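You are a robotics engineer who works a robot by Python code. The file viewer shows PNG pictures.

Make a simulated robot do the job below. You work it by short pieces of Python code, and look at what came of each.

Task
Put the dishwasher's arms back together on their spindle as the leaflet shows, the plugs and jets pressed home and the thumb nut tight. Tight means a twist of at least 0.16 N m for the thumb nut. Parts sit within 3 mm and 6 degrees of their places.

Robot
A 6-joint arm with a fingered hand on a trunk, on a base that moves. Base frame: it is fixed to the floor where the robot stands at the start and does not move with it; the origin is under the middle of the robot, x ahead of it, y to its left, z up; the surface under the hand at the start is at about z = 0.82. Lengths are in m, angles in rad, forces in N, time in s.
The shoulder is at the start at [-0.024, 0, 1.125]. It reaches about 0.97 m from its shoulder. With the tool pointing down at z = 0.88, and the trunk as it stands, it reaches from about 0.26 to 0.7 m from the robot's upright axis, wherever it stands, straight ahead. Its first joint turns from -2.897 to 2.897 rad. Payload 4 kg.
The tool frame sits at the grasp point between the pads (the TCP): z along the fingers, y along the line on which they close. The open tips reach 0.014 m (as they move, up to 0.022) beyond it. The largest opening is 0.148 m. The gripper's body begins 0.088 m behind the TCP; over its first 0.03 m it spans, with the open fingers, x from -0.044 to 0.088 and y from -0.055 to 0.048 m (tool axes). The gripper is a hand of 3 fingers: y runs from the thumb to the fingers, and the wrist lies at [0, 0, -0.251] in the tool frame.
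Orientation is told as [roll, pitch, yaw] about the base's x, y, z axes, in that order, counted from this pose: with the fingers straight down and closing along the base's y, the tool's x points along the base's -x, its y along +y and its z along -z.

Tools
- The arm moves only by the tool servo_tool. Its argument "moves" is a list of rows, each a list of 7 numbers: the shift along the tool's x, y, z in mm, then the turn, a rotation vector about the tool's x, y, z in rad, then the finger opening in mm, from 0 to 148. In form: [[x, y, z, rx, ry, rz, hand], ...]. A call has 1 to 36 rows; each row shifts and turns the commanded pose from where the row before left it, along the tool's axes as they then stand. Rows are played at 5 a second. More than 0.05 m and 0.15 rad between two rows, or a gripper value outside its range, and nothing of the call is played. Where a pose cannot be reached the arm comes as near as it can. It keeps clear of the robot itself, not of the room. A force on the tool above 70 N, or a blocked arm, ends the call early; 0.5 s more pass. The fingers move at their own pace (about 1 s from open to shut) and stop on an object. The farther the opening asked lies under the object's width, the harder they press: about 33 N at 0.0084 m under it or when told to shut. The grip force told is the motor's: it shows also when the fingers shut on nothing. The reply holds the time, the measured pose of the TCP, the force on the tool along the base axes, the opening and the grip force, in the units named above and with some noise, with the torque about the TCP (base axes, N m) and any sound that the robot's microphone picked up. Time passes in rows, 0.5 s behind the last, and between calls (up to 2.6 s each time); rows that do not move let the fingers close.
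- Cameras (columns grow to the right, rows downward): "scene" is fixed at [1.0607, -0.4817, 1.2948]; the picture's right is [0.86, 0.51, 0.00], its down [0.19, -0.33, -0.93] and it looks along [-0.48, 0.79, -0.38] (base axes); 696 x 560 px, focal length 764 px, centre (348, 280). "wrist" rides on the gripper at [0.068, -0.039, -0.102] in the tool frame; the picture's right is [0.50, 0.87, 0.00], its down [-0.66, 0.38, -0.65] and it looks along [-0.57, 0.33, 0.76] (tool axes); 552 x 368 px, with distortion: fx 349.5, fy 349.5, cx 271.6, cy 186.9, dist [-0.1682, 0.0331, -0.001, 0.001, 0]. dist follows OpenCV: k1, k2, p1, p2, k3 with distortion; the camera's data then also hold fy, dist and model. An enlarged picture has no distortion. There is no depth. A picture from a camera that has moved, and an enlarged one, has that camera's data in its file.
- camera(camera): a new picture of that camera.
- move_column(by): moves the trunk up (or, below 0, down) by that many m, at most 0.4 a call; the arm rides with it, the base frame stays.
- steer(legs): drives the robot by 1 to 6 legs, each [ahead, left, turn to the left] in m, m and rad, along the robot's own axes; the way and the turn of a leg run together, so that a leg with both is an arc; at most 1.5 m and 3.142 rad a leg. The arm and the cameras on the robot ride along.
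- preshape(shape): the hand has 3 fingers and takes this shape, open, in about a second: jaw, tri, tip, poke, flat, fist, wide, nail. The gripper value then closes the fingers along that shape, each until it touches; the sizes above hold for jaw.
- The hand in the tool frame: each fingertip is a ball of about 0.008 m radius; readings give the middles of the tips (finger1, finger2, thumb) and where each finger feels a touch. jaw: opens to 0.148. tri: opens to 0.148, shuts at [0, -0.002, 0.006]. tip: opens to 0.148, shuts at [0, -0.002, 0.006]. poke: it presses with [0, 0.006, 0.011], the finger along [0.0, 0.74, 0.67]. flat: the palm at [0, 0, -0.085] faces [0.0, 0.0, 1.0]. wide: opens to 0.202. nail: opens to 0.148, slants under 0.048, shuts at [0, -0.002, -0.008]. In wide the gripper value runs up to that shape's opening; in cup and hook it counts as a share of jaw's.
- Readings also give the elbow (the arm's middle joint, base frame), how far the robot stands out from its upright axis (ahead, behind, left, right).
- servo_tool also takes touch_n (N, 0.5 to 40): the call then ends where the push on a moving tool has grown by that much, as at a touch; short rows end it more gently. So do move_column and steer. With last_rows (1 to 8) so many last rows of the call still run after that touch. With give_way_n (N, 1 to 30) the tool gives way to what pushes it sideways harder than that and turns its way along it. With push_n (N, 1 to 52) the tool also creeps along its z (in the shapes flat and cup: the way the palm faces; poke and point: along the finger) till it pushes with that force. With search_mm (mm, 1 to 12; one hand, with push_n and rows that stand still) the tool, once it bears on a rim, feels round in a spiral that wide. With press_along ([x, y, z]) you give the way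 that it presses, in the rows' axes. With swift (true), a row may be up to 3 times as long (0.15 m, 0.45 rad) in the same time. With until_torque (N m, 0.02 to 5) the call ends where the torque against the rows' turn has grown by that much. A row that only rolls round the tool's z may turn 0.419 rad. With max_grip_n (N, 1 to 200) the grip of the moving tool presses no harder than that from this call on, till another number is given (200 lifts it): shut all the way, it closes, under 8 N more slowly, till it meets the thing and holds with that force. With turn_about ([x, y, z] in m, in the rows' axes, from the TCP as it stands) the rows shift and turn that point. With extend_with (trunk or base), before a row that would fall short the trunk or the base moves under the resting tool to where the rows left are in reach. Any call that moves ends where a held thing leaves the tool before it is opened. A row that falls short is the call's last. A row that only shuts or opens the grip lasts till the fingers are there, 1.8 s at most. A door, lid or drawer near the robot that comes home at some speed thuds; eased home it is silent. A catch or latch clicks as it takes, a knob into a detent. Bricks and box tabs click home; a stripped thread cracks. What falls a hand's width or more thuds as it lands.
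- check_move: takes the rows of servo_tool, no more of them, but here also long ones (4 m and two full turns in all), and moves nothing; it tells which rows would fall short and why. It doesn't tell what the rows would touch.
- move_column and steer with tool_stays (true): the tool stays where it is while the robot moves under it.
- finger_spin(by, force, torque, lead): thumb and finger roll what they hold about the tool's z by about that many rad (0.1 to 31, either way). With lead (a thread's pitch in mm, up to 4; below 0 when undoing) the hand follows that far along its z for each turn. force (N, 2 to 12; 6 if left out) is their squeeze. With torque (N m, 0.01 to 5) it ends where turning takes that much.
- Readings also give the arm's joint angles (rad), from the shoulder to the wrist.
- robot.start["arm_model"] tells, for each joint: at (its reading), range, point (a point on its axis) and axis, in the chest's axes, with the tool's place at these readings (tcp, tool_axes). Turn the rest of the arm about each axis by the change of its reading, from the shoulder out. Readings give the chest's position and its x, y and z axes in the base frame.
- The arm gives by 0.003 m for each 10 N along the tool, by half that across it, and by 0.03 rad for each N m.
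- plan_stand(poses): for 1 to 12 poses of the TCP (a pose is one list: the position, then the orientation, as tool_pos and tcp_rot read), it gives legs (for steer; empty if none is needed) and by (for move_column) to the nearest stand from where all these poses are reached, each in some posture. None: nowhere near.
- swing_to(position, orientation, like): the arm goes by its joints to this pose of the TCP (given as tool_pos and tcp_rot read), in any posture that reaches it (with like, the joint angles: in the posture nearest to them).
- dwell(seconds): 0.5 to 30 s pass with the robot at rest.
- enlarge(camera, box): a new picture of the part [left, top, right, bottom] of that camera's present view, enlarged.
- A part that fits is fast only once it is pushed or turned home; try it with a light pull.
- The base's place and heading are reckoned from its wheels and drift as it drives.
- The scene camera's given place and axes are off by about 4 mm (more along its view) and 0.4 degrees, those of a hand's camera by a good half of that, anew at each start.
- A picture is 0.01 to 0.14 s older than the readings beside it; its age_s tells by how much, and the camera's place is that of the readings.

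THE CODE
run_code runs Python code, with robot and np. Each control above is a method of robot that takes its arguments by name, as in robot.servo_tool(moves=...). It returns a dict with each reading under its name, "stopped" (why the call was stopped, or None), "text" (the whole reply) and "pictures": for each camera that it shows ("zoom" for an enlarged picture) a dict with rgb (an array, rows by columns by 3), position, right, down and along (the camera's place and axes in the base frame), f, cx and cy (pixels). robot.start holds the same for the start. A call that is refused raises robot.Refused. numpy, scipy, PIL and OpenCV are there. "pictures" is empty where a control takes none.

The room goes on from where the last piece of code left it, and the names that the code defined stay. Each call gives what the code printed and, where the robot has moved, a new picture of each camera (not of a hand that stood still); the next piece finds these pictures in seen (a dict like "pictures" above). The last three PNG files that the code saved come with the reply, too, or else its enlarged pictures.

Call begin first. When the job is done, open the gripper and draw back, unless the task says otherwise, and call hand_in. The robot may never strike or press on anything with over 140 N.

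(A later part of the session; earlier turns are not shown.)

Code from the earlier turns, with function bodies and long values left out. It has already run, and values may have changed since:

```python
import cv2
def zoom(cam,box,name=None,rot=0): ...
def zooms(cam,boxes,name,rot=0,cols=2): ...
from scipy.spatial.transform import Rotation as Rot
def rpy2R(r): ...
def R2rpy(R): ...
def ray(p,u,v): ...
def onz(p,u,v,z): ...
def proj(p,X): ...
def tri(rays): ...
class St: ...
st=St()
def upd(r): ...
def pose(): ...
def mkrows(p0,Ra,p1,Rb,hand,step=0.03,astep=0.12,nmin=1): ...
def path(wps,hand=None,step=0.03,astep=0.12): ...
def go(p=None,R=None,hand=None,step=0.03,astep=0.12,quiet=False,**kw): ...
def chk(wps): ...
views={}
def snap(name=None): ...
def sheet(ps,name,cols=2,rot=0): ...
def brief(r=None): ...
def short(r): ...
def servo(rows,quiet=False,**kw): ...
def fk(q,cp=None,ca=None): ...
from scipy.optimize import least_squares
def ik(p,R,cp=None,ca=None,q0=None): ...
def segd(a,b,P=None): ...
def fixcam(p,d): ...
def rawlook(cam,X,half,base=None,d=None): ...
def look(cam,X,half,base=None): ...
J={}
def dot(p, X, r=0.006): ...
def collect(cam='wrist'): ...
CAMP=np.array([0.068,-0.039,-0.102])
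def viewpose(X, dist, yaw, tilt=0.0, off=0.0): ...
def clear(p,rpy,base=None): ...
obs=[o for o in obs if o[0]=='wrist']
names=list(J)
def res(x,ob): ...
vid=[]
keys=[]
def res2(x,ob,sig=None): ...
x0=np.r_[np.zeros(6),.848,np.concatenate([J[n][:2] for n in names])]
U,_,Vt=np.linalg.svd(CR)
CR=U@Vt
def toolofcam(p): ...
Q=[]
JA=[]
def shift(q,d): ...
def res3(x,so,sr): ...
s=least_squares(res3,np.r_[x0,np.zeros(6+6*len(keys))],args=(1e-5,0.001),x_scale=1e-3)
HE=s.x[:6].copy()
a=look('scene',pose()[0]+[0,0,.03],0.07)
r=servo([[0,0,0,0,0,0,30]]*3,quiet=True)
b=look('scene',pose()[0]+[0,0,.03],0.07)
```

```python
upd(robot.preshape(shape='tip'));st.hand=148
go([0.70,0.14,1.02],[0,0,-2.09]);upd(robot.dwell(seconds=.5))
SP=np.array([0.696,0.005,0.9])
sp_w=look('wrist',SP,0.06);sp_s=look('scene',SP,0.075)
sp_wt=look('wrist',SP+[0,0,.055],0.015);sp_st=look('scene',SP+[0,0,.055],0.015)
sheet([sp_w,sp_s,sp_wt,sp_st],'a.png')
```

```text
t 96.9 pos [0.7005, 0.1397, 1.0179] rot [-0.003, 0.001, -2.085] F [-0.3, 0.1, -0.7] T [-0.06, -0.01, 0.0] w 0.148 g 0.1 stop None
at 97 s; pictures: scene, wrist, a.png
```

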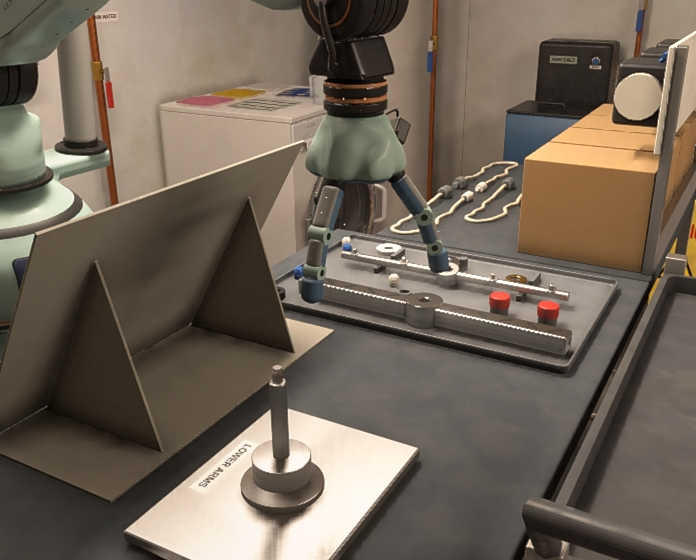

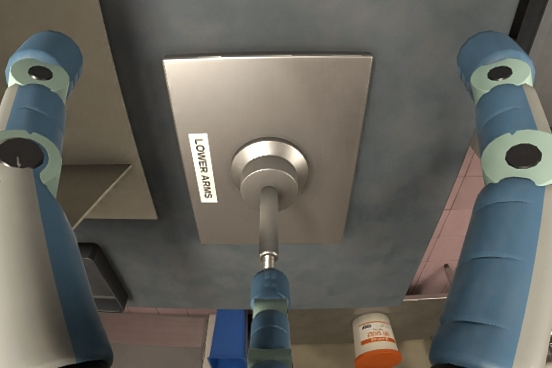

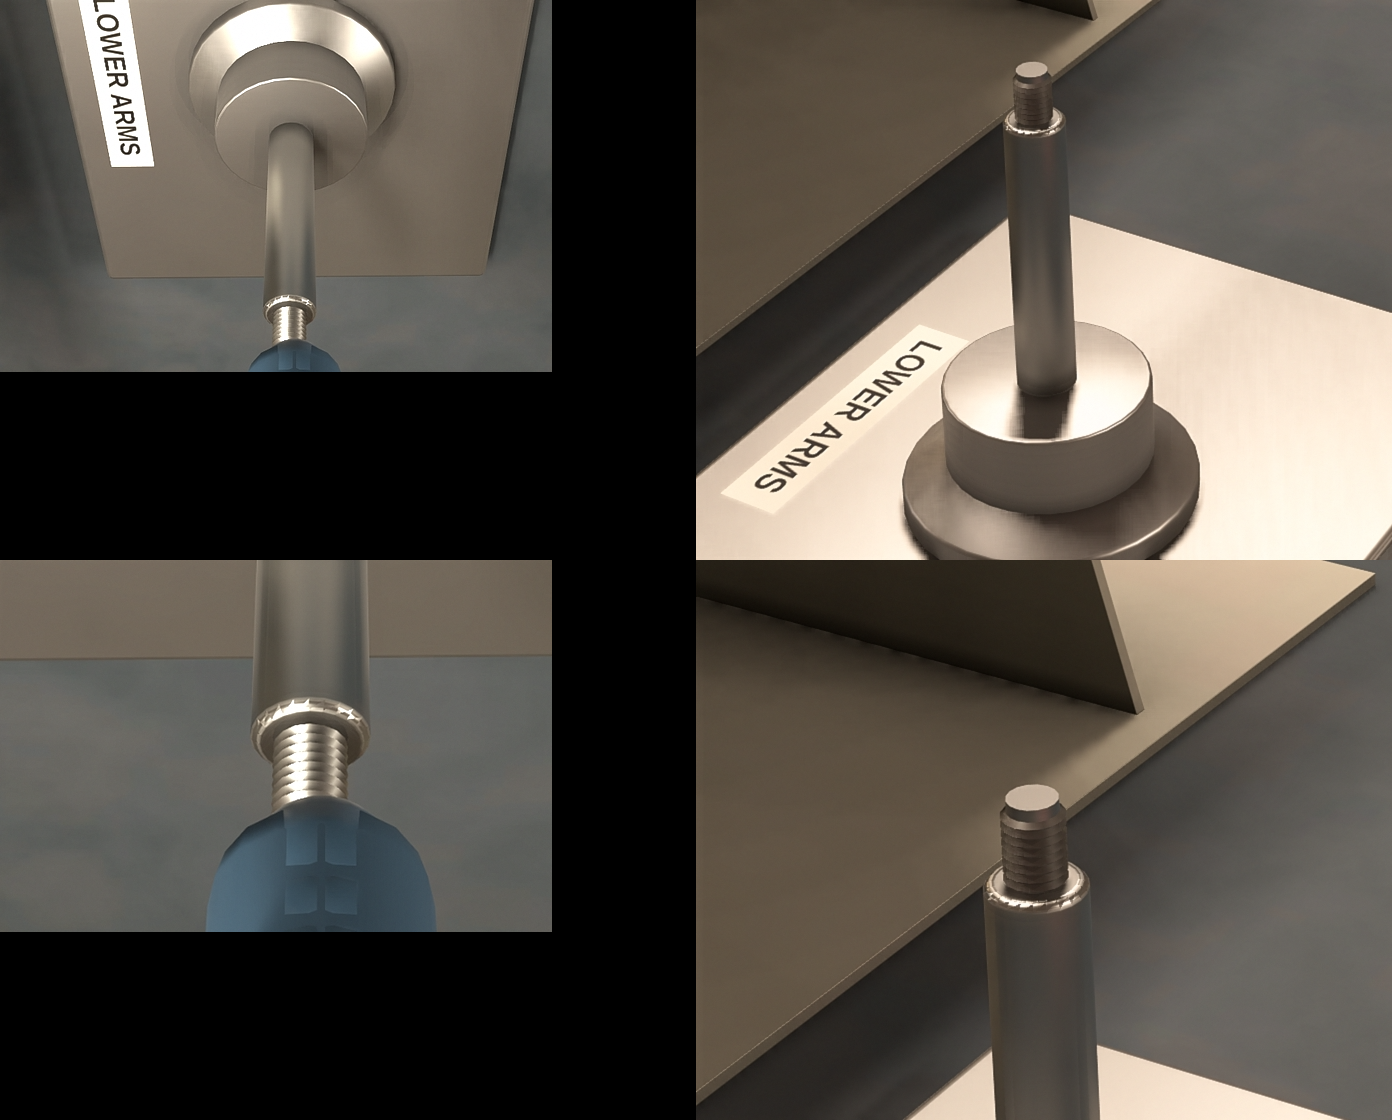

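```python
spv=[];spf=[]
for p,yw in [([0.70,0.09,1.03],-2.09),([0.68,-0.03,1.02],0.6),([0.66,0.03,1.03],-0.9)]:
    clear(p,[0,0,yw])
for p,yw in [([0.70,0.09,1.03],-2.09),([0.66,0.03,1.03],-0.9),([0.68,-0.02,1.02],0.6)]:
    go(p,[0,0,yw]);upd(robot.dwell(seconds=.5))
    spf.append(fixcam(snap(),HE));spv.append(look('wrist',[0.696,0.005,0.96],0.01))
sheet(spv+spf,'a.png',3)
```

```text
[0.7  0.09 1.03] [ 0.    0.   -2.09] err 0.0000 q [0.2  0.96 0.   0.75 0.02 1.35 0.31] forearm 0.214 hand 0.185 cam 0.192
[ 0.68 -0.03  1.02] [0.  0.  0.6] err 0.0000 q [ 0.38  1.06  0.    0.59  0.03  1.42 -2.55] forearm 0.192 hand 0.163 cam 0.133
[0.66 0.03 1.03] [ 0.   0.  -0.9] err 0.0000 q [ 0.3   0.86  0.    0.95  0.03  1.25 -0.98] forearm 0.221 hand 0.144 cam 0.085
t 98.2 pos [0.6996, 0.0885, 1.0293] rot [-0.001, 0.002, -2.092] F [-0.1, 0.7, -0.2] T [0.01, 0.03, -0.02] w 0.148 g 0.0 stop None
t 101.0 pos [0.6605, 0.0327, 1.0289] rot [0.001, -0.003, -0.895] F [0.3, 0.3, 0.3] T [0.03, -0.02, -0.02] w 0.148 g 0.1 stop None
t 104.4 pos [0.6798, -0.021, 1.0212] rot [0.007, 0.0, 0.604] F [0.6, 0.1, -0.6] T [-0.02, 0.02, 0.0] w 0.148 g 0.2 stop None
at 105 s; pictures: scene, wrist, a.png
```

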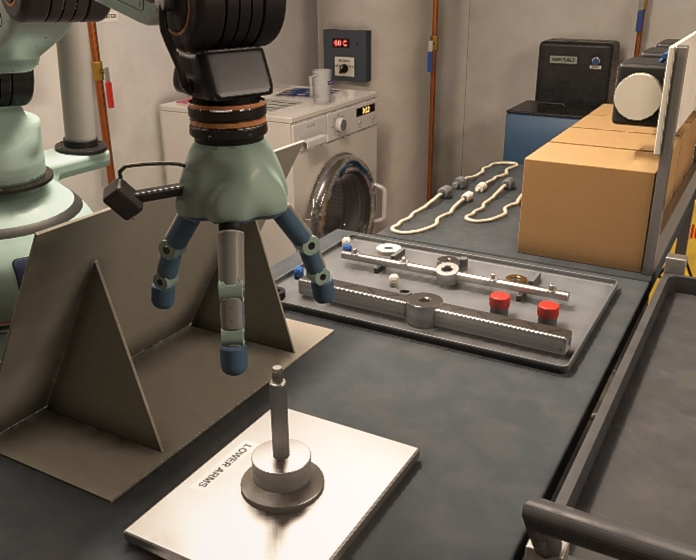

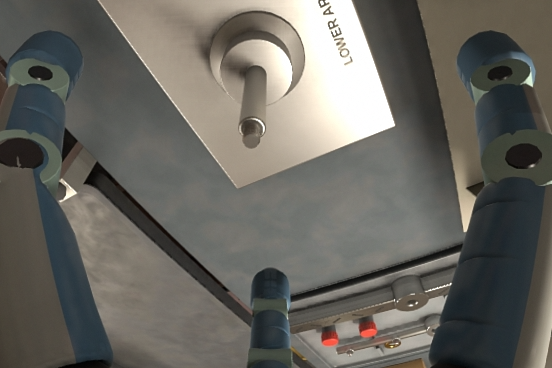

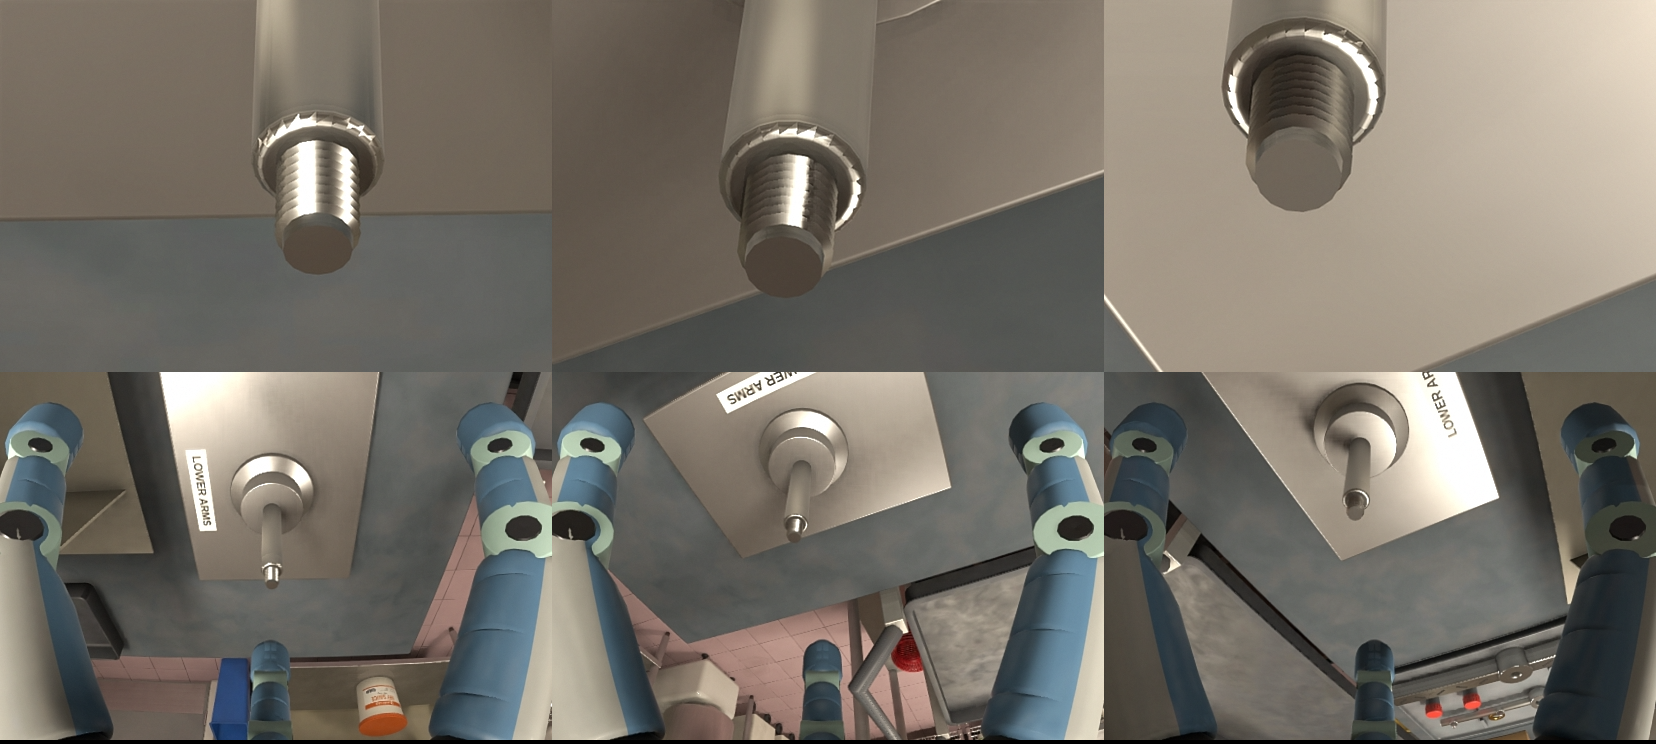

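```python
TOP,e=tri([ray(spv[0],318,243),ray(spv[1],232.5,266),ray(spv[2],195,172)]);print('top',TOP,e)
print('shoulder',tri([ray(spv[0],318,161),ray(spv[1],241,183),ray(spv[2],200,89)]))
f0=fixcam(views['x'] if 'x' in views else spf[0],np.zeros(6))
PC={}
PC['--'],e=tri([ray(spf[0],199.5,208),ray(spf[1],92,45)]);print(PC['--'],e)
PC['+-'],e=tri([ray(spf[0],349.5,207),ray(spf[1],191,185)]);print(PC['+-'],e)
PC['++'],e=tri([ray(spf[2],238,188),ray(spf[1],399,116)]);print(PC['++'],e)
PC['-+']=onz(spf[2],395,126,PC['++'][2]);print(PC['-+'])
# scene camera tie
sj={n:rawlook('scene',J[n],0.01,d=np.zeros(6)) for n in J}
sc1=rawlook('scene',PC['--'],0.01,d=np.zeros(6));sc2=rawlook('scene',PC['++'],0.01,d=np.zeros(6))
sheet([sj['w1'],sj['b1'],sc1,sc2],'a.png')
```

```text
top [ 0.7009 -0.0019  0.9633] [0.66, 0.66, 0.13]
shoulder (array([ 0.7008, -0.002 ,  0.9489]), [0.43, 0.42, 0.14])
[ 0.6146 -0.1214  0.8346] [0.47, 0.47]
[ 0.7936 -0.1193  0.8334] [1.38, 1.38]
[0.7854 0.1173 0.8367] [0.24, 0.24]
[0.6099 0.1137 0.8367]
at 105 s; pictures: a.png
```

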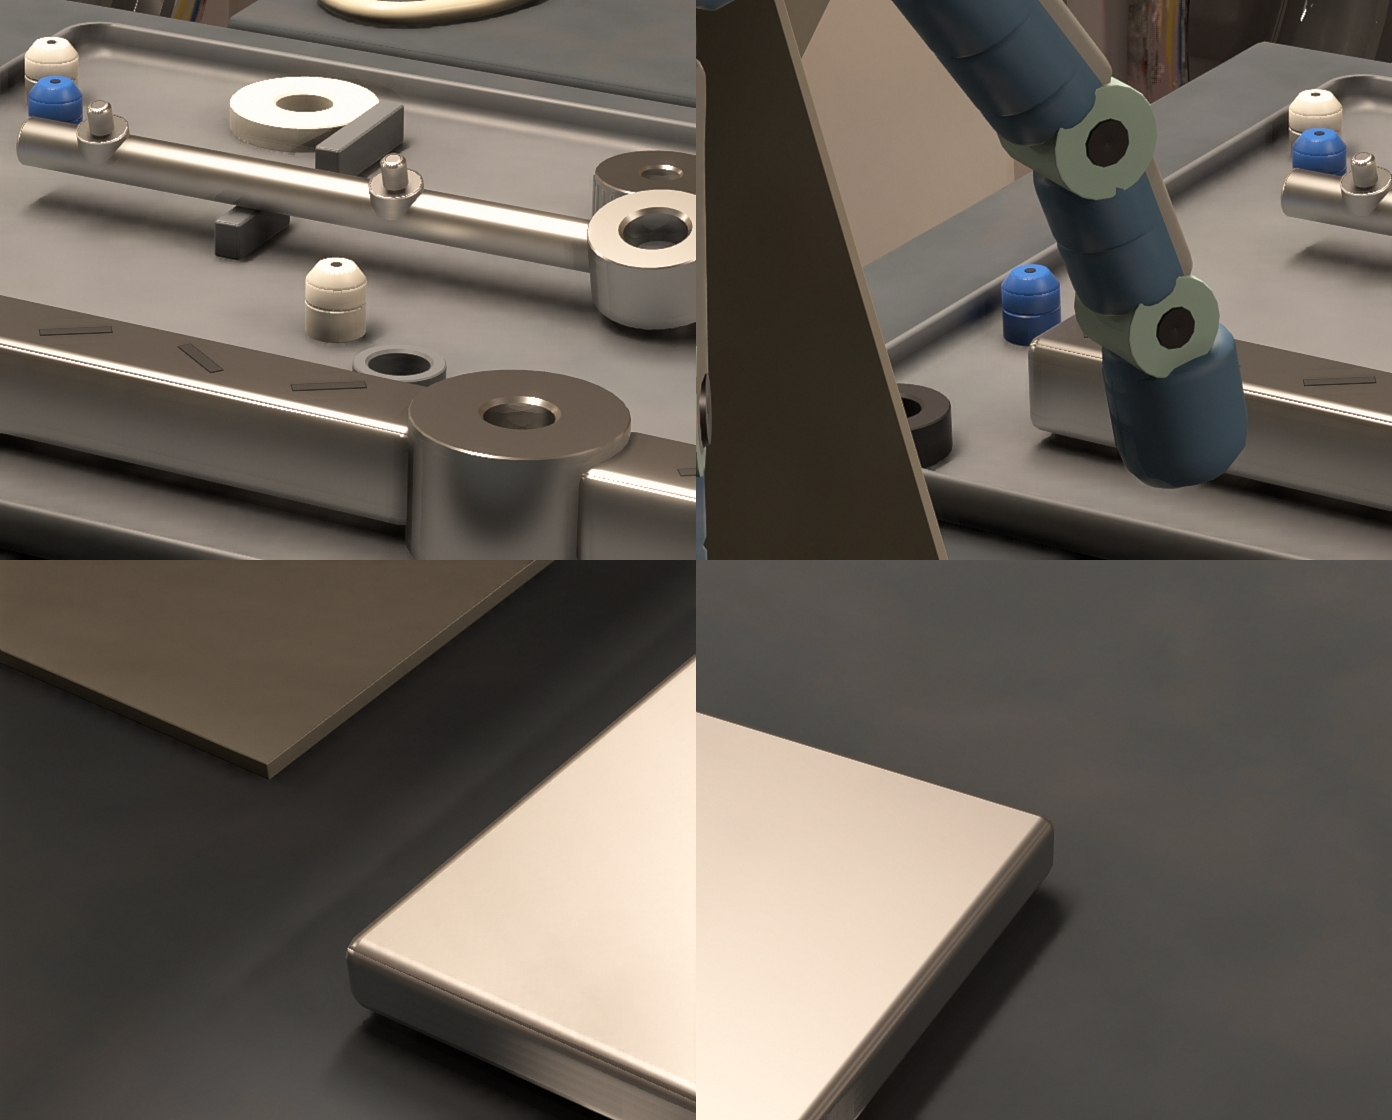

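```python
sob=[(sj['w1'],J['w1'],(336.5,264),1),(sj['w1'],J['b2'],(55,81),1),(sj['w1'],J['w2'],(51,42),1),(sj['b1'],J['b1'],(335,270),1),(sp_st,TOP,(335.5,237.5),1.5),(sc1,PC['--'],(352,384),.3),(sc2,PC['++'],(351,258),.3)]
def rs(d):
    o=[]
    for p,X,c,w in sob:
        q=fixcam(p,d);o+=list(w*(proj(q,X)-c)/q['f']*np.linalg.norm(X-q['position'])*1000)
    return np.r_[o,d[:3]/0.008*0.5,d[3:]/0.012*0.5]
s=least_squares(rs,np.zeros(6),x_scale=1e-3);SC=s.x;print(SC*1000,s.fun.round(2))
from scipy.ndimage import map_coordinates,gaussian_filter
def basis(n):
    n=np.array(n,float)/np.linalg.norm(n);a=np.cross([0,1,0],n) if abs(n[1])<.9 else np.cross(n,[0,0,1.]);a/=np.linalg.norm(a);return a,np.cross(n,a),n
def circ(X,r,n=(0,0,1),N=90,arc=None):
    a,b,_=basis(n);t=np.linspace(0,2*np.pi,N,endpoint=False) if arc is None else np.radians(np.linspace(arc[0],arc[1],N))
    return np.array(X)+r*(np.outer(np.cos(t),a)+np.outer(np.sin(t),b))
def draw(p,circles,im=None,col=(0,255,0)):
    im=p['rgb'].copy() if im is None else im
    for c in circles:
        P=proj(p,circ(c[0],c[1],c[2] if len(c)>2 else (0,0,1),N=48))
        for u,v in P:
            if abs(u)<5000 and abs(v)<5000: cv2.circle(im,(int(round(u*8)),int(round(v*8))),7,col,-1,cv2.LINE_AA,3)
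    return im
def fitpts(p,pts,z=None,r=None,n=(0,0,1),X0=None):
    # circle through picked pixels: on height z (free r) or of radius r (free depth)
    rays=[ray(p,*q) for q in pts];n=np.array(n,float)
    def f(x):
        X=x[:3];rr=x[3];o=[]
        for O,d in rays:
            P=O+d*((X-O)@n)/(d@n);o.append(np.linalg.norm(P-X)-rr)
        if z is not None:o.append(10*(X[2]-z))
        if r is not None:o.append(10*(rr-r))
        return np.array(o)*1000
    if X0 is None: X0=onz(p,*np.mean(pts,0),z)
    s=least_squares(f,np.r_[X0,r or 0.008],x_scale=1e-3);return s.x[:3],s.x[3],s.fun.round(2)
sp_s=look('scene',SP,0.075)
def zon(p,u,v,xy,r=0):
    # height on a vertical axis (or on the near side of a cylinder of radius r)
    o,d=ray(p,u,v);h=np.linalg.norm(d[:2]);t=((np.array(xy[:2])-o[:2])@d[:2]/h-r)/h;return o[2]+t*d[2]
im=draw(sp_s,[(TOP,.003),([*TOP[:2],.949],.006),([*TOP[:2],.872],.024),([*TOP[:2],.872],.006)])
sheet([im],'a.png',1)
```

```text
[-0.2856  4.2021 -0.3733  0.6189  3.0597  9.8591] [-0.06 -0.18  0.12  0.1   0.24  0.14 -0.35 -0.13  0.11  0.13 -0.2  -0.14 -0.17 -0.19 -0.02  0.26 -0.02  0.03  0.13  0.41]
at 105 s; pictures: a.png
```

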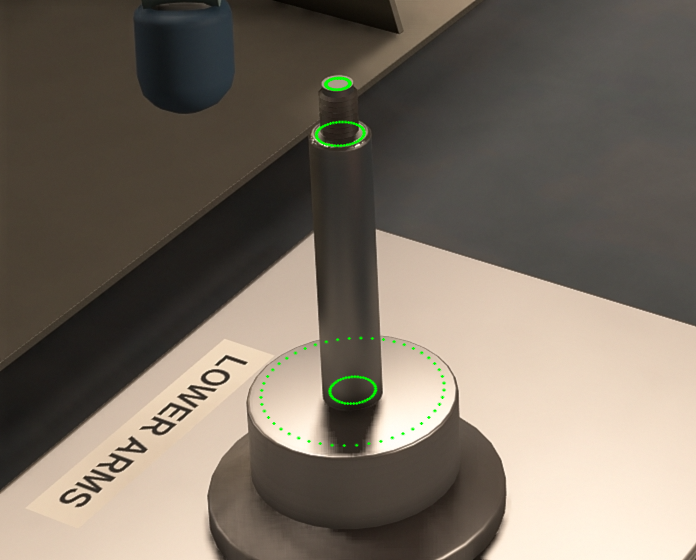

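```python
def edgefit(ps,X,r,n=(0,0,1),free='xyr',win=(2.0,1.0,0.5),arcs=None,sign=0,N=120,chan=None,verbose=True,mask=None):
    ps=ps if isinstance(ps,list) else [ps];X=np.array(X,float);a,b,n=basis(n)
    G=[gaussian_filter((p['rgb'].astype(float) if chan is None else chan(p['rgb'].astype(float))[...,None]),(1,1,0)) for p in ps]
    arcs=arcs or [None]*len(ps)
    for w in win:
        E=[]
        for p,g,arc in zip(ps,G,arcs):
            ts=np.linspace(-w,w,41)/1000
            C=np.stack([circ(X,r+t,n,N,arc) for t in ts],1);uv=proj(p,C.reshape(-1,3)).reshape(N,41,2)
            I=np.stack([map_coordinates(g[...,c],[uv[...,1],uv[...,0]],order=1,cval=np.nan) for c in range(g.shape[2])],-1)
            D=np.gradient(I,axis=1);M=np.linalg.norm(D,axis=2) if sign==0 else sign*D.mean(2)
            M=M/np.linalg.norm(uv[:,1]-uv[:,0],axis=1)[:,None]
            for i in range(N):
                if np.isnan(M[i]).any(): continue
                k=M[i].argmax()
                if 0<k<40 and M[i,k]>2.0 and (mask is None or mask(p,uv[i,k])): E.append((p,uv[i,k],*ray(p,*uv[i,k])))
        O=np.array([e[2] for e in E]);Dd=np.array([e[3] for e in E])
        def unpack(x):
            Y=X.copy();rr=r
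            for c,v in zip(free,x):
                if c=='r': rr=r+v
                else: Y=Y+v*dict(x=a,y=b,z=n)[c]
            return Y,rr
        def f(x):
            Y,rr=unpack(x);P=O+Dd*(((Y-O)@n)/(Dd@n))[:,None]
            return (np.linalg.norm(P-Y,axis=1)-rr)*1000
        s=least_squares(f,np.zeros(len(free)),loss='cauchy',f_scale=w*0.2,x_scale=1e-3);X,r=unpack(s.x)
    if verbose: print('circle',X,'r %.2f mm'%(r*1000),'inl',int((abs(s.fun)<0.15).sum()),'/',N*len(ps))
    return X,r
X,r=edgefit([sp_s,sp_w,spf[1],spf[2]],[*TOP[:2],.871],.0272,free='xyzr');BOSS=X
Xt,rt=edgefit(spv+[look('scene',TOP,0.01)],TOP,.0037,free='xyzr',win=(.8,.5,.3))
servo(path([([0.68,0.05,1.06],[0,0,0.6]),([0.68,0.3,1.08],[0,0,0.8]),([0.60,0.48,1.05],[0,0,0.8]),([0.47,0.60,0.95],[0,0,0.8])]))
upd(robot.dwell(seconds=.5))
W1=fixcam(views['c1'],HE);W4=fixcam(views['c4'],HE)
WW,e=tri([ray(W1,266.5,230),ray(W4,371.5,124)]);print(WW,e)
a=look('wrist',WW,0.04);b=look('scene',WW,0.02);sheet([a,b],'a.png')
```

```text
circle [ 0.7003 -0.0011  0.8701] r 27.69 mm inl 132 / 480
circle [ 0.7007 -0.0018  0.9634] r 4.02 mm inl 217 / 480
t 110.6 pos [0.4708, 0.6003, 0.947] rot [-0.011, -0.004, 0.798] F [0.0, 0.0, -0.5] T [0.01, 0.03, -0.02] w 0.148 g 0.0 stop None
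[0.4757 0.6433 0.8292] [0.02, 0.02]
at 111 s; pictures: scene, wrist, a.png
```

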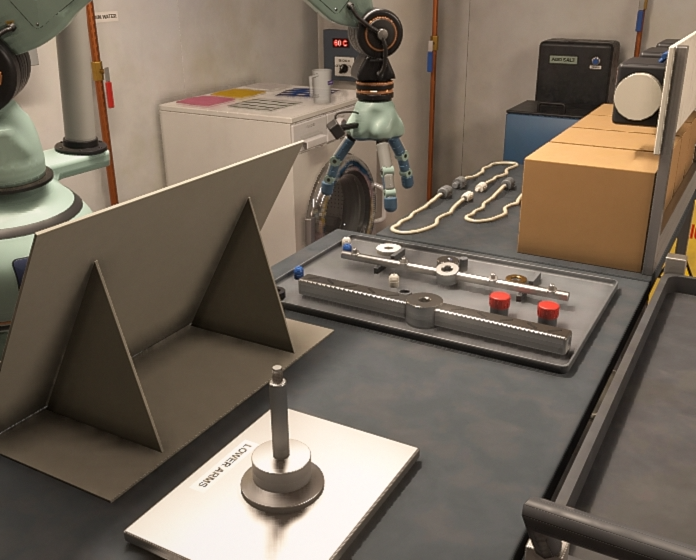

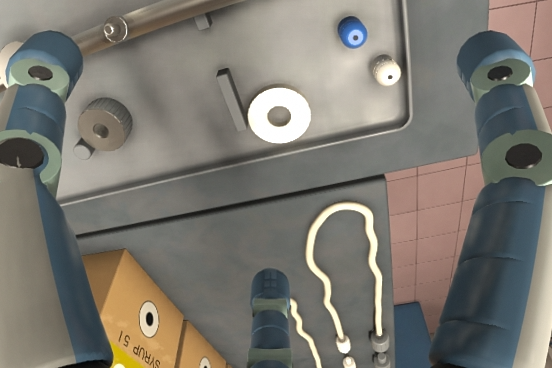

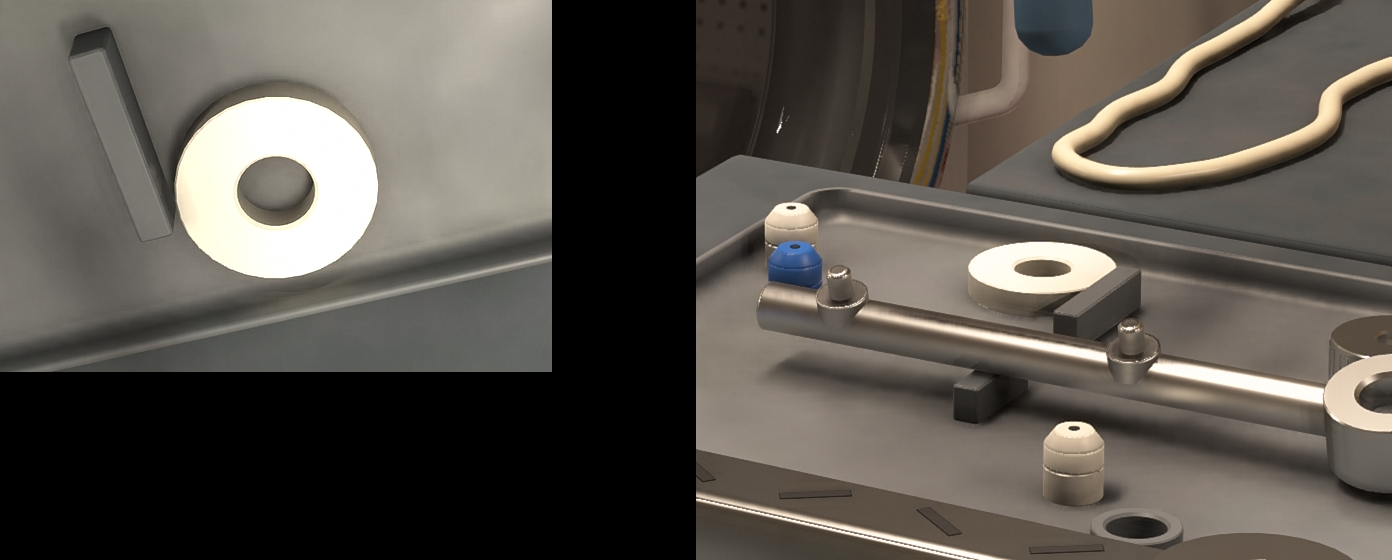

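```python
WW,rw=edgefit([a,b,W1,W4],WW+[0,0,.001],.0215,free='xyzr',sign=-1,win=(3,1.5,.6));_,rwi=edgefit([a],WW,.0085,free='xyr',sign=1)
def ortho(p,C,half,z=None,px=600,grid=0.01):
    z=C[2] if z is None else z
    # picture: x to the right, y up
    xs=C[0]+np.linspace(-half,half,px);ys=C[1]-np.linspace(-half,half,px)
    Xg,Yg=np.meshgrid(xs,ys);uv=proj(p,np.stack([Xg.ravel(),Yg.ravel(),np.full(Xg.size,z)],1)).reshape(px,px,2).astype(np.float32)
    im=cv2.remap(p['rgb'],uv[...,0],uv[...,1],cv2.INTER_CUBIC)
    f=lambda X:(int(round((X[0]-C[0]+half)/(2*half)*(px-1))),int(round((C[1]+half-X[1])/(2*half)*(px-1))))
    if grid:
        for x in np.arange(np.ceil((C[0]-half)/grid),(C[0]+half)/grid)*grid:
            for y in np.arange(np.ceil((C[1]-half)/grid),(C[1]+half)/grid)*grid:
                cv2.circle(im,f((x,y)),1,(0,255,255),-1)
            cv2.putText(im,'%d'%round(x*1000),(f((x,0))[0]-12,px-4),0,0.35,(255,255,0),1)
        for y in np.arange(np.ceil((C[1]-half)/grid),(C[1]+half)/grid)*grid: cv2.putText(im,'%d'%round(y*1000),(2,f((0,y))[1]+4),0,0.35,(255,255,0),1)
    return im,f,(px-1)/(2*half)
def fdirs(yaw):
    R=rpy2R([0,0,yaw]);return [R@np.array(v) for v in([.866,.5,0],[-.866,.5,0],[0,-1,0])]
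def planview(p,C,yaw,ws,half=0.06,z=None):
    im,f,s=ortho(p,C,half,z)
    for w in ws:
        for d in fdirs(yaw): cv2.circle(im,f(np.array(C)+d*(w/2+0.008)),int(.009*s),(255,0,0),1)
    return im
Wn=fixcam(snap(),HE);big=look('wrist',WW,0.06)
# floor height and block height from the scene picture
print('washer side bottom',zon(b,346,311,WW,rw),'top',zon(b,346,290,WW,rw))
print('block top',tri([ray(a,91,42),ray(W4,326,153)]))
sheet([planview(big,WW,0.8,[.043,.056]),draw(b,[(WW,rw),(WW-[0,0,.008],rw)])],'a.png')
```

```text
circle [0.4758 0.6435 0.8294] r 22.28 mm inl 180 / 480
circle [0.4758 0.6433 0.8294] r 8.57 mm inl 119 / 120
washer side bottom 0.8277584342753652 top 0.834277253296586
block top (array([0.5056, 0.6034, 0.8254]), [0.73, 0.73])
at 111 s; pictures: a.png
```

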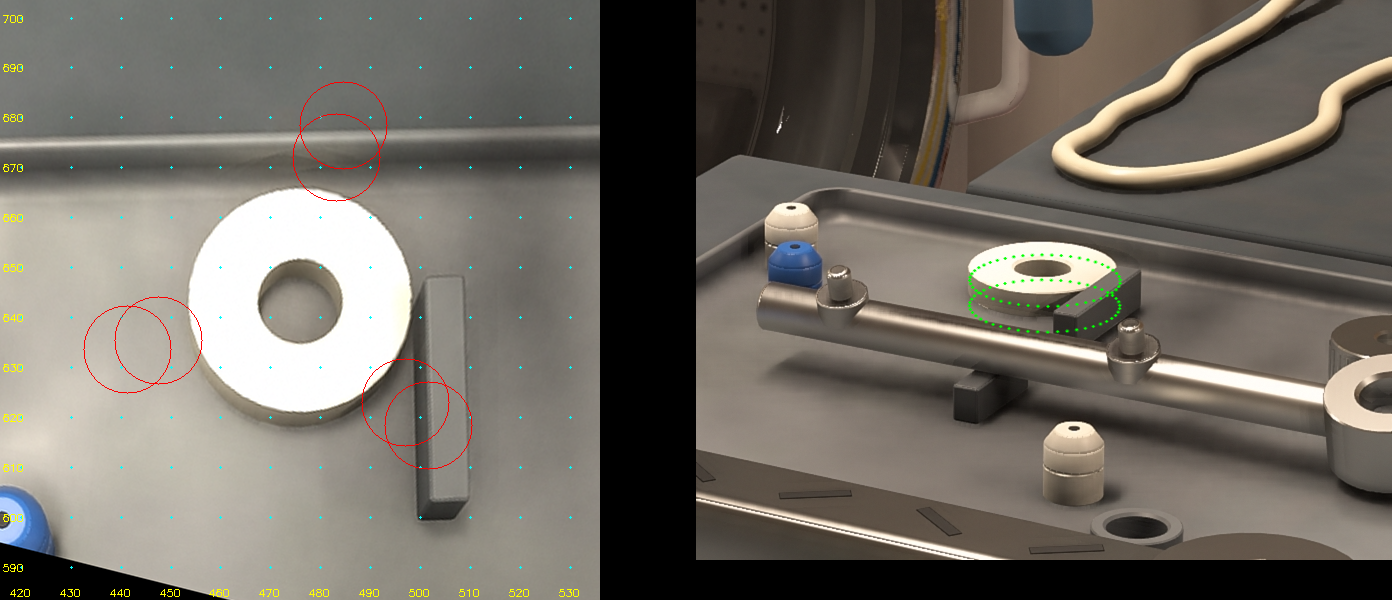

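```python
WW,rw=edgefit([a],[.4757,.6415,.833],.022,free='xyr',sign=-1)
def settle(p,R=None,hand=None,n=2,tol=0.0004,quiet=True):
    p=np.array(p,float);R=pose()[1] if R is None else (np.array(R) if np.ndim(R)==2 else rpy2R(R))
    for i in range(n+1):
        q,Qm=pose()
        if i and np.linalg.norm(q-p)<tol and np.linalg.norm(Rot.from_matrix(Qm.T@R).as_rotvec())<0.004: break
        r=go(p,R,hand,quiet=True)
        if r['stopped'] or short(r): break
    brief()
go([WW[0],WW[1],0.92],[0,0,0],hand=54,quiet=True)
settle([WW[0],WW[1],0.865],[0,0,0])
a=look('wrist',WW,0.04);b=look('scene',WW+[0,0,.01],0.03)
X,r=edgefit([a],WW,rw,free='xy',sign=-1)
print(st.r['fingertips'])
sheet([draw(a,[(X,r)]),b],'a.png')
```

```text
circle [0.4754 0.6416 0.833 ] r 21.91 mm inl 111 / 120
t 114.6 pos [0.4764, 0.6424, 0.8657] rot [-0.001, -0.002, 0.001] F [-0.2, 0.6, -0.6] T [0.01, -0.01, 0.0] w 0.0544 g 0.1 stop None
circle [0.4735 0.6414 0.833 ] r 21.91 mm inl 1 / 120
[[0.0296, 0.0169, 0.006], [-0.0291, 0.018, 0.0042], [0.0, -0.0348, 0.0057]]
at 115 s; pictures: scene, wrist, a.png
```

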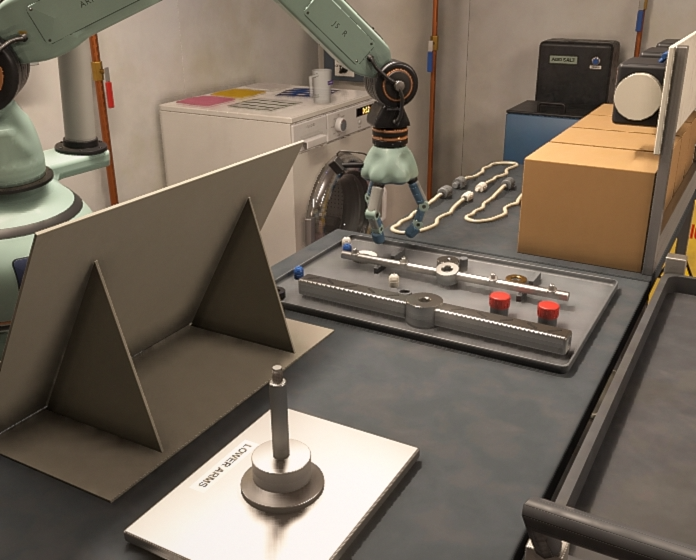

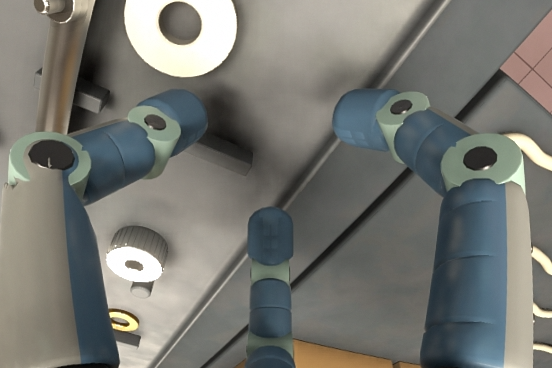

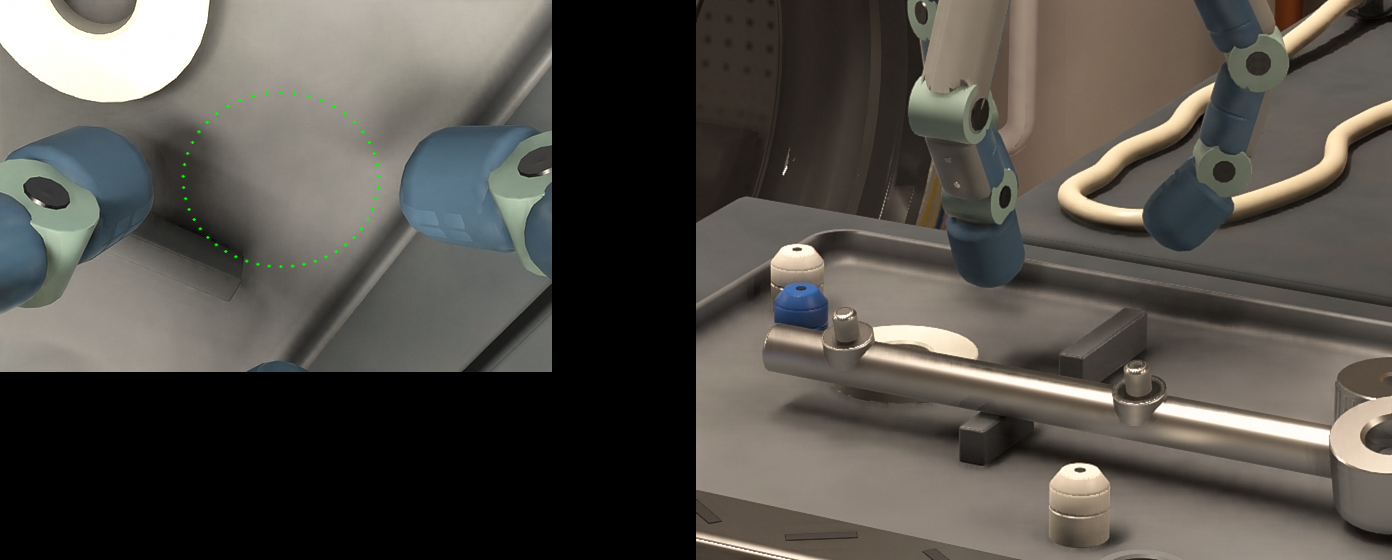

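```python
Wm=fixcam(snap(),HE);X=onz(Wm,180,22,.833);print(X)
go([0.46,0.60,0.93],[0,0,0],hand=100,step=0.02);upd(robot.dwell(seconds=1))
a=look('wrist',X,0.07);b=look('scene',X,0.03)
WW,rw=edgefit([a],X,.0219,free='xy',sign=-1,win=(5,2,.6))
base=snap()
for n in J:
    p=look('scene',J[n],0.01);print(n,dot(p,J[n]),proj(p,J[n]))
sheet([planview(a,WW,0,[.044,.054],half=0.07),draw(b,[(WW,rw)])],'a.png')
```

```text
[0.4543 0.5899 0.833 ]
t 115.8 pos [0.4576, 0.5996, 0.9306] rot [0.002, -0.003, -0.002] F [0.3, 0.4, 0.7] T [0.0, 0.0, 0.01] w 0.0985 g 0.0 stop None
circle [0.4557 0.5901 0.833 ] r 21.90 mm inl 96 / 120
w1 [348.0652 281.9565] [348.2636 281.2974]
b1 [345.6222 279.    ] [345.6165 278.4927]
b2 [348.8485 278.697 ] [349.4151 279.3477]
w2 [345.069  278.6552] [345.8512 279.4523]
at 117 s; pictures: scene, wrist, a.png
```

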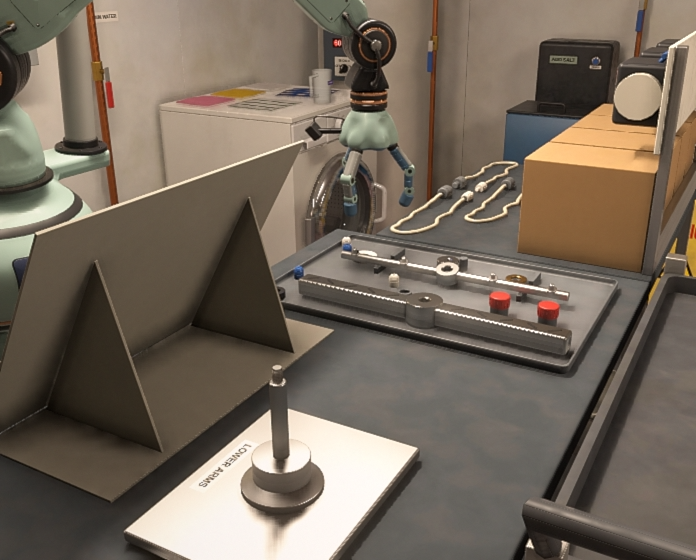

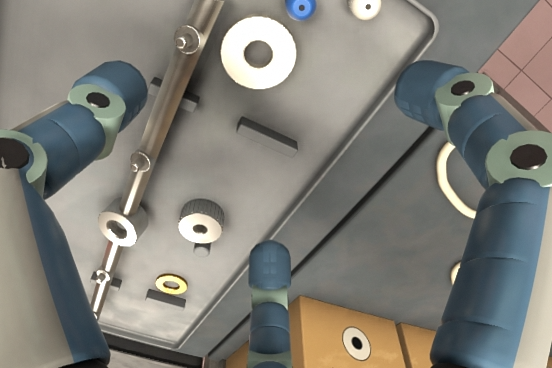

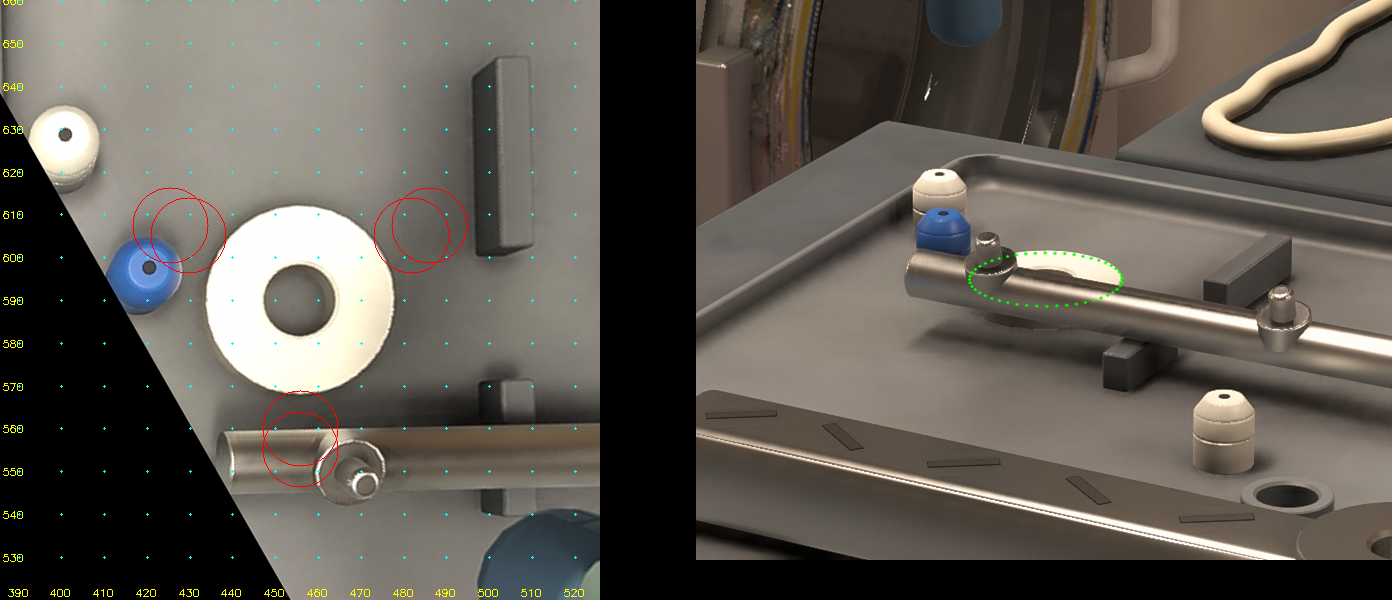

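```python
a2=look('wrist',[0.485,0.56,0.84],0.035);b2=look('scene',[0.47,0.555,0.84],0.02)
sheet([a2,b2],'a.png')
```

```text
at 117 s; pictures: a.png
```

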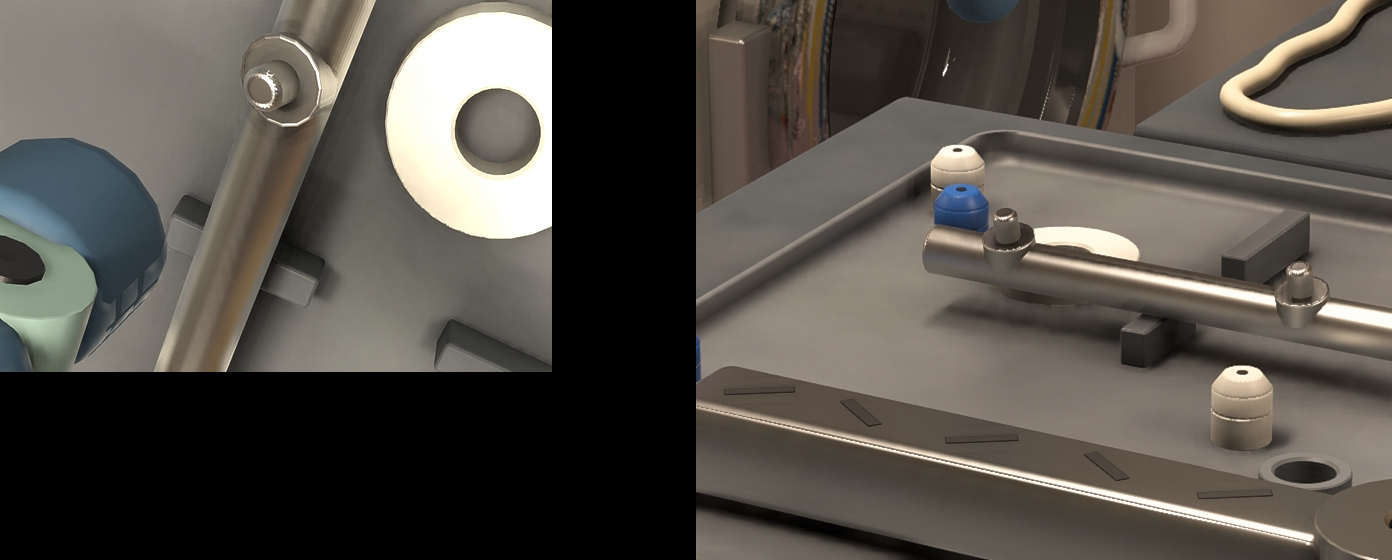

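```python
print('nipple top',tri([ray(a2,261,91),ray(b2,310,212)]))
print('seat',tri([ray(a2,281,81),ray(b2,313,235)]))
print('rest corner -y,-x',tri([ray(a2,174,221),ray(b2,427,328)]),tri([ray(a2,166,245),ray(b2,448,332)]))
print('rest bottom',zon(b2,448,364,tri([ray(a2,166,245),ray(b2,448,332)])[0]))
print('rest +y corners',onz(a2,318,280,.834),onz(a2,309,306,.834))
print('tube sides',onz(a2,284,5,.841),onz(a2,374,5,.841),onz(a2,155,368,.841),onz(a2,233,368,.841))
print('tube top/bottom',zon(b2,400,256,[.487,.553]),zon(b2,400,301,[.487,.553]))
def sdbox(P,lo,hi): return np.linalg.norm(np.maximum(np.maximum(np.array(lo)-P,P-np.array(hi)),0),axis=1)
def sdcyl(P,c,r,z0,z1):
    a=np.maximum(np.linalg.norm(P[:,:2]-c[:2],axis=1)-r,0);b=np.maximum(np.maximum(z0-P[:,2],P[:,2]-z1),0);return np.hypot(a,b)
def fingerpts(C,zb,yaw,w):
    h=np.linspace(0,0.04,21);return np.concatenate([np.c_[np.outer(w/2+.008+.78*h,d[:2])+C[:2],zb+h] for d in fdirs(yaw)])
def tube(P): 
    a=np.maximum(np.hypot(P[:,1]-.5535,P[:,2]-.841)-.007,0);return np.hypot(a,np.maximum(.4375-P[:,0],0))
obst=dict(jet=lambda P:sdcyl(P,J['b2'],.008,.825,.845),jet2=lambda P:sdcyl(P,J['w2'],.008,.825,.845),tube=tube,rest=lambda P:sdbox(P,[.497,.54,.82],[.507,.571,.834]),block=lambda P:sdbox(P,[.498,.60,.82],[.507,.646,.836]))
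for yw in np.radians(np.arange(55,85,3)):
    P=np.concatenate([fingerpts(WW,.833,yw,w) for w in(.044,.049)]);print(round(np.degrees(yw)),{k:round(f(P).min()*1000,1) for k,f in obst.items()})
```

```text
nipple top (array([0.4605, 0.5489, 0.8598]), [0.14, 0.14])
seat (array([0.4602, 0.5509, 0.8523]), [0.18, 0.18])
rest corner -y,-x (array([0.5026, 0.5406, 0.8364]), [0.37, 0.37]) (array([0.5089, 0.5408, 0.8363]), [0.18, 0.18])
rest bottom 0.8268210559760063
rest +y corners [0.5021 0.5714 0.834 ] [0.509 0.572 0.834]
tube sides [0.4521 0.5462 0.841 ] [0.4443 0.5598 0.841 ] [0.536  0.5477 0.841 ] [0.5275 0.5627 0.841 ]
tube top/bottom 0.8503222501017704 0.837052884386515
55 {'jet': np.float64(12.2), 'jet2': np.float64(46.4), 'tube': np.float64(6.1), 'rest': np.float64(11.9), 'block': np.float64(32.4)}
58 {'jet': np.float64(13.8), 'jet2': np.float64(48.2), 'tube': np.float64(7.9), 'rest': np.float64(11.0), 'block': np.float64(30.8)}
61 {'jet': np.float64(15.4), 'jet2': np.float64(46.8), 'tube': np.float64(9.7), 'rest': np.float64(10.2), 'block': np.float64(29.2)}
64 {'jet': np.float64(16.9), 'jet2': np.float64(44.8), 'tube': np.float64(11.6), 'rest': np.float64(9.8), 'block': np.float64(27.5)}
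67 {'jet': np.float64(18.5), 'jet2': np.float64(42.8), 'tube': np.float64(13.0), 'rest': np.float64(9.8), 'block': np.float64(25.7)}
70 {'jet': np.float64(20.0), 'jet2': np.float64(40.6), 'tube': np.float64(11.2), 'rest': np.float64(10.3), 'block': np.float64(23.8)}
73 {'jet': np.float64(21.6), 'jet2': np.float64(38.4), 'tube': np.float64(9.4), 'rest': np.float64(11.2), 'block': np.float64(22.0)}
76 {'jet': np.float64(23.1), 'jet2': np.float64(36.1), 'tube': np.float64(7.6), 'rest': np.float64(12.4), 'block': np.float64(20.1)}
79 {'jet': np.float64(24.6), 'jet2': np.float64(33.8), 'tube': np.float64(5.8), 'rest': np.float64(13.9), 'block': np.float64(18.2)}
82 {'jet': np.float64(26.1), 'jet2': np.float64(31.5), 'tube': np.float64(4.0), 'rest': np.float64(15.5), 'block': np.float64(16.3)}
at 117 s; pictures: none, as the robot has not moved
```

```python
go([WW[0],WW[1],0.91],[0,0,1.17],hand=50,quiet=True)
settle([WW[0],WW[1],0.878],[0,0,1.17],n=1)
a=look('wrist',WW,0.04);b=look('scene',WW+[0,0,.01],0.03)
X,r=edgefit([a],WW,rw,free='xy',sign=-1)
sheet([draw(a,[(X,r)]),b],'a.png')
```

```text
t 120.4 pos [0.4558, 0.5895, 0.8778] rot [0.0, 0.001, 1.165] F [0.1, 0.3, 0.2] T [-0.01, 0.0, 0.0] w 0.0494 g 0.1 stop None
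circle [0.4545 0.5906 0.833 ] r 21.90 mm inl 64 / 120
at 120 s; pictures: scene, wrist, a.png
```

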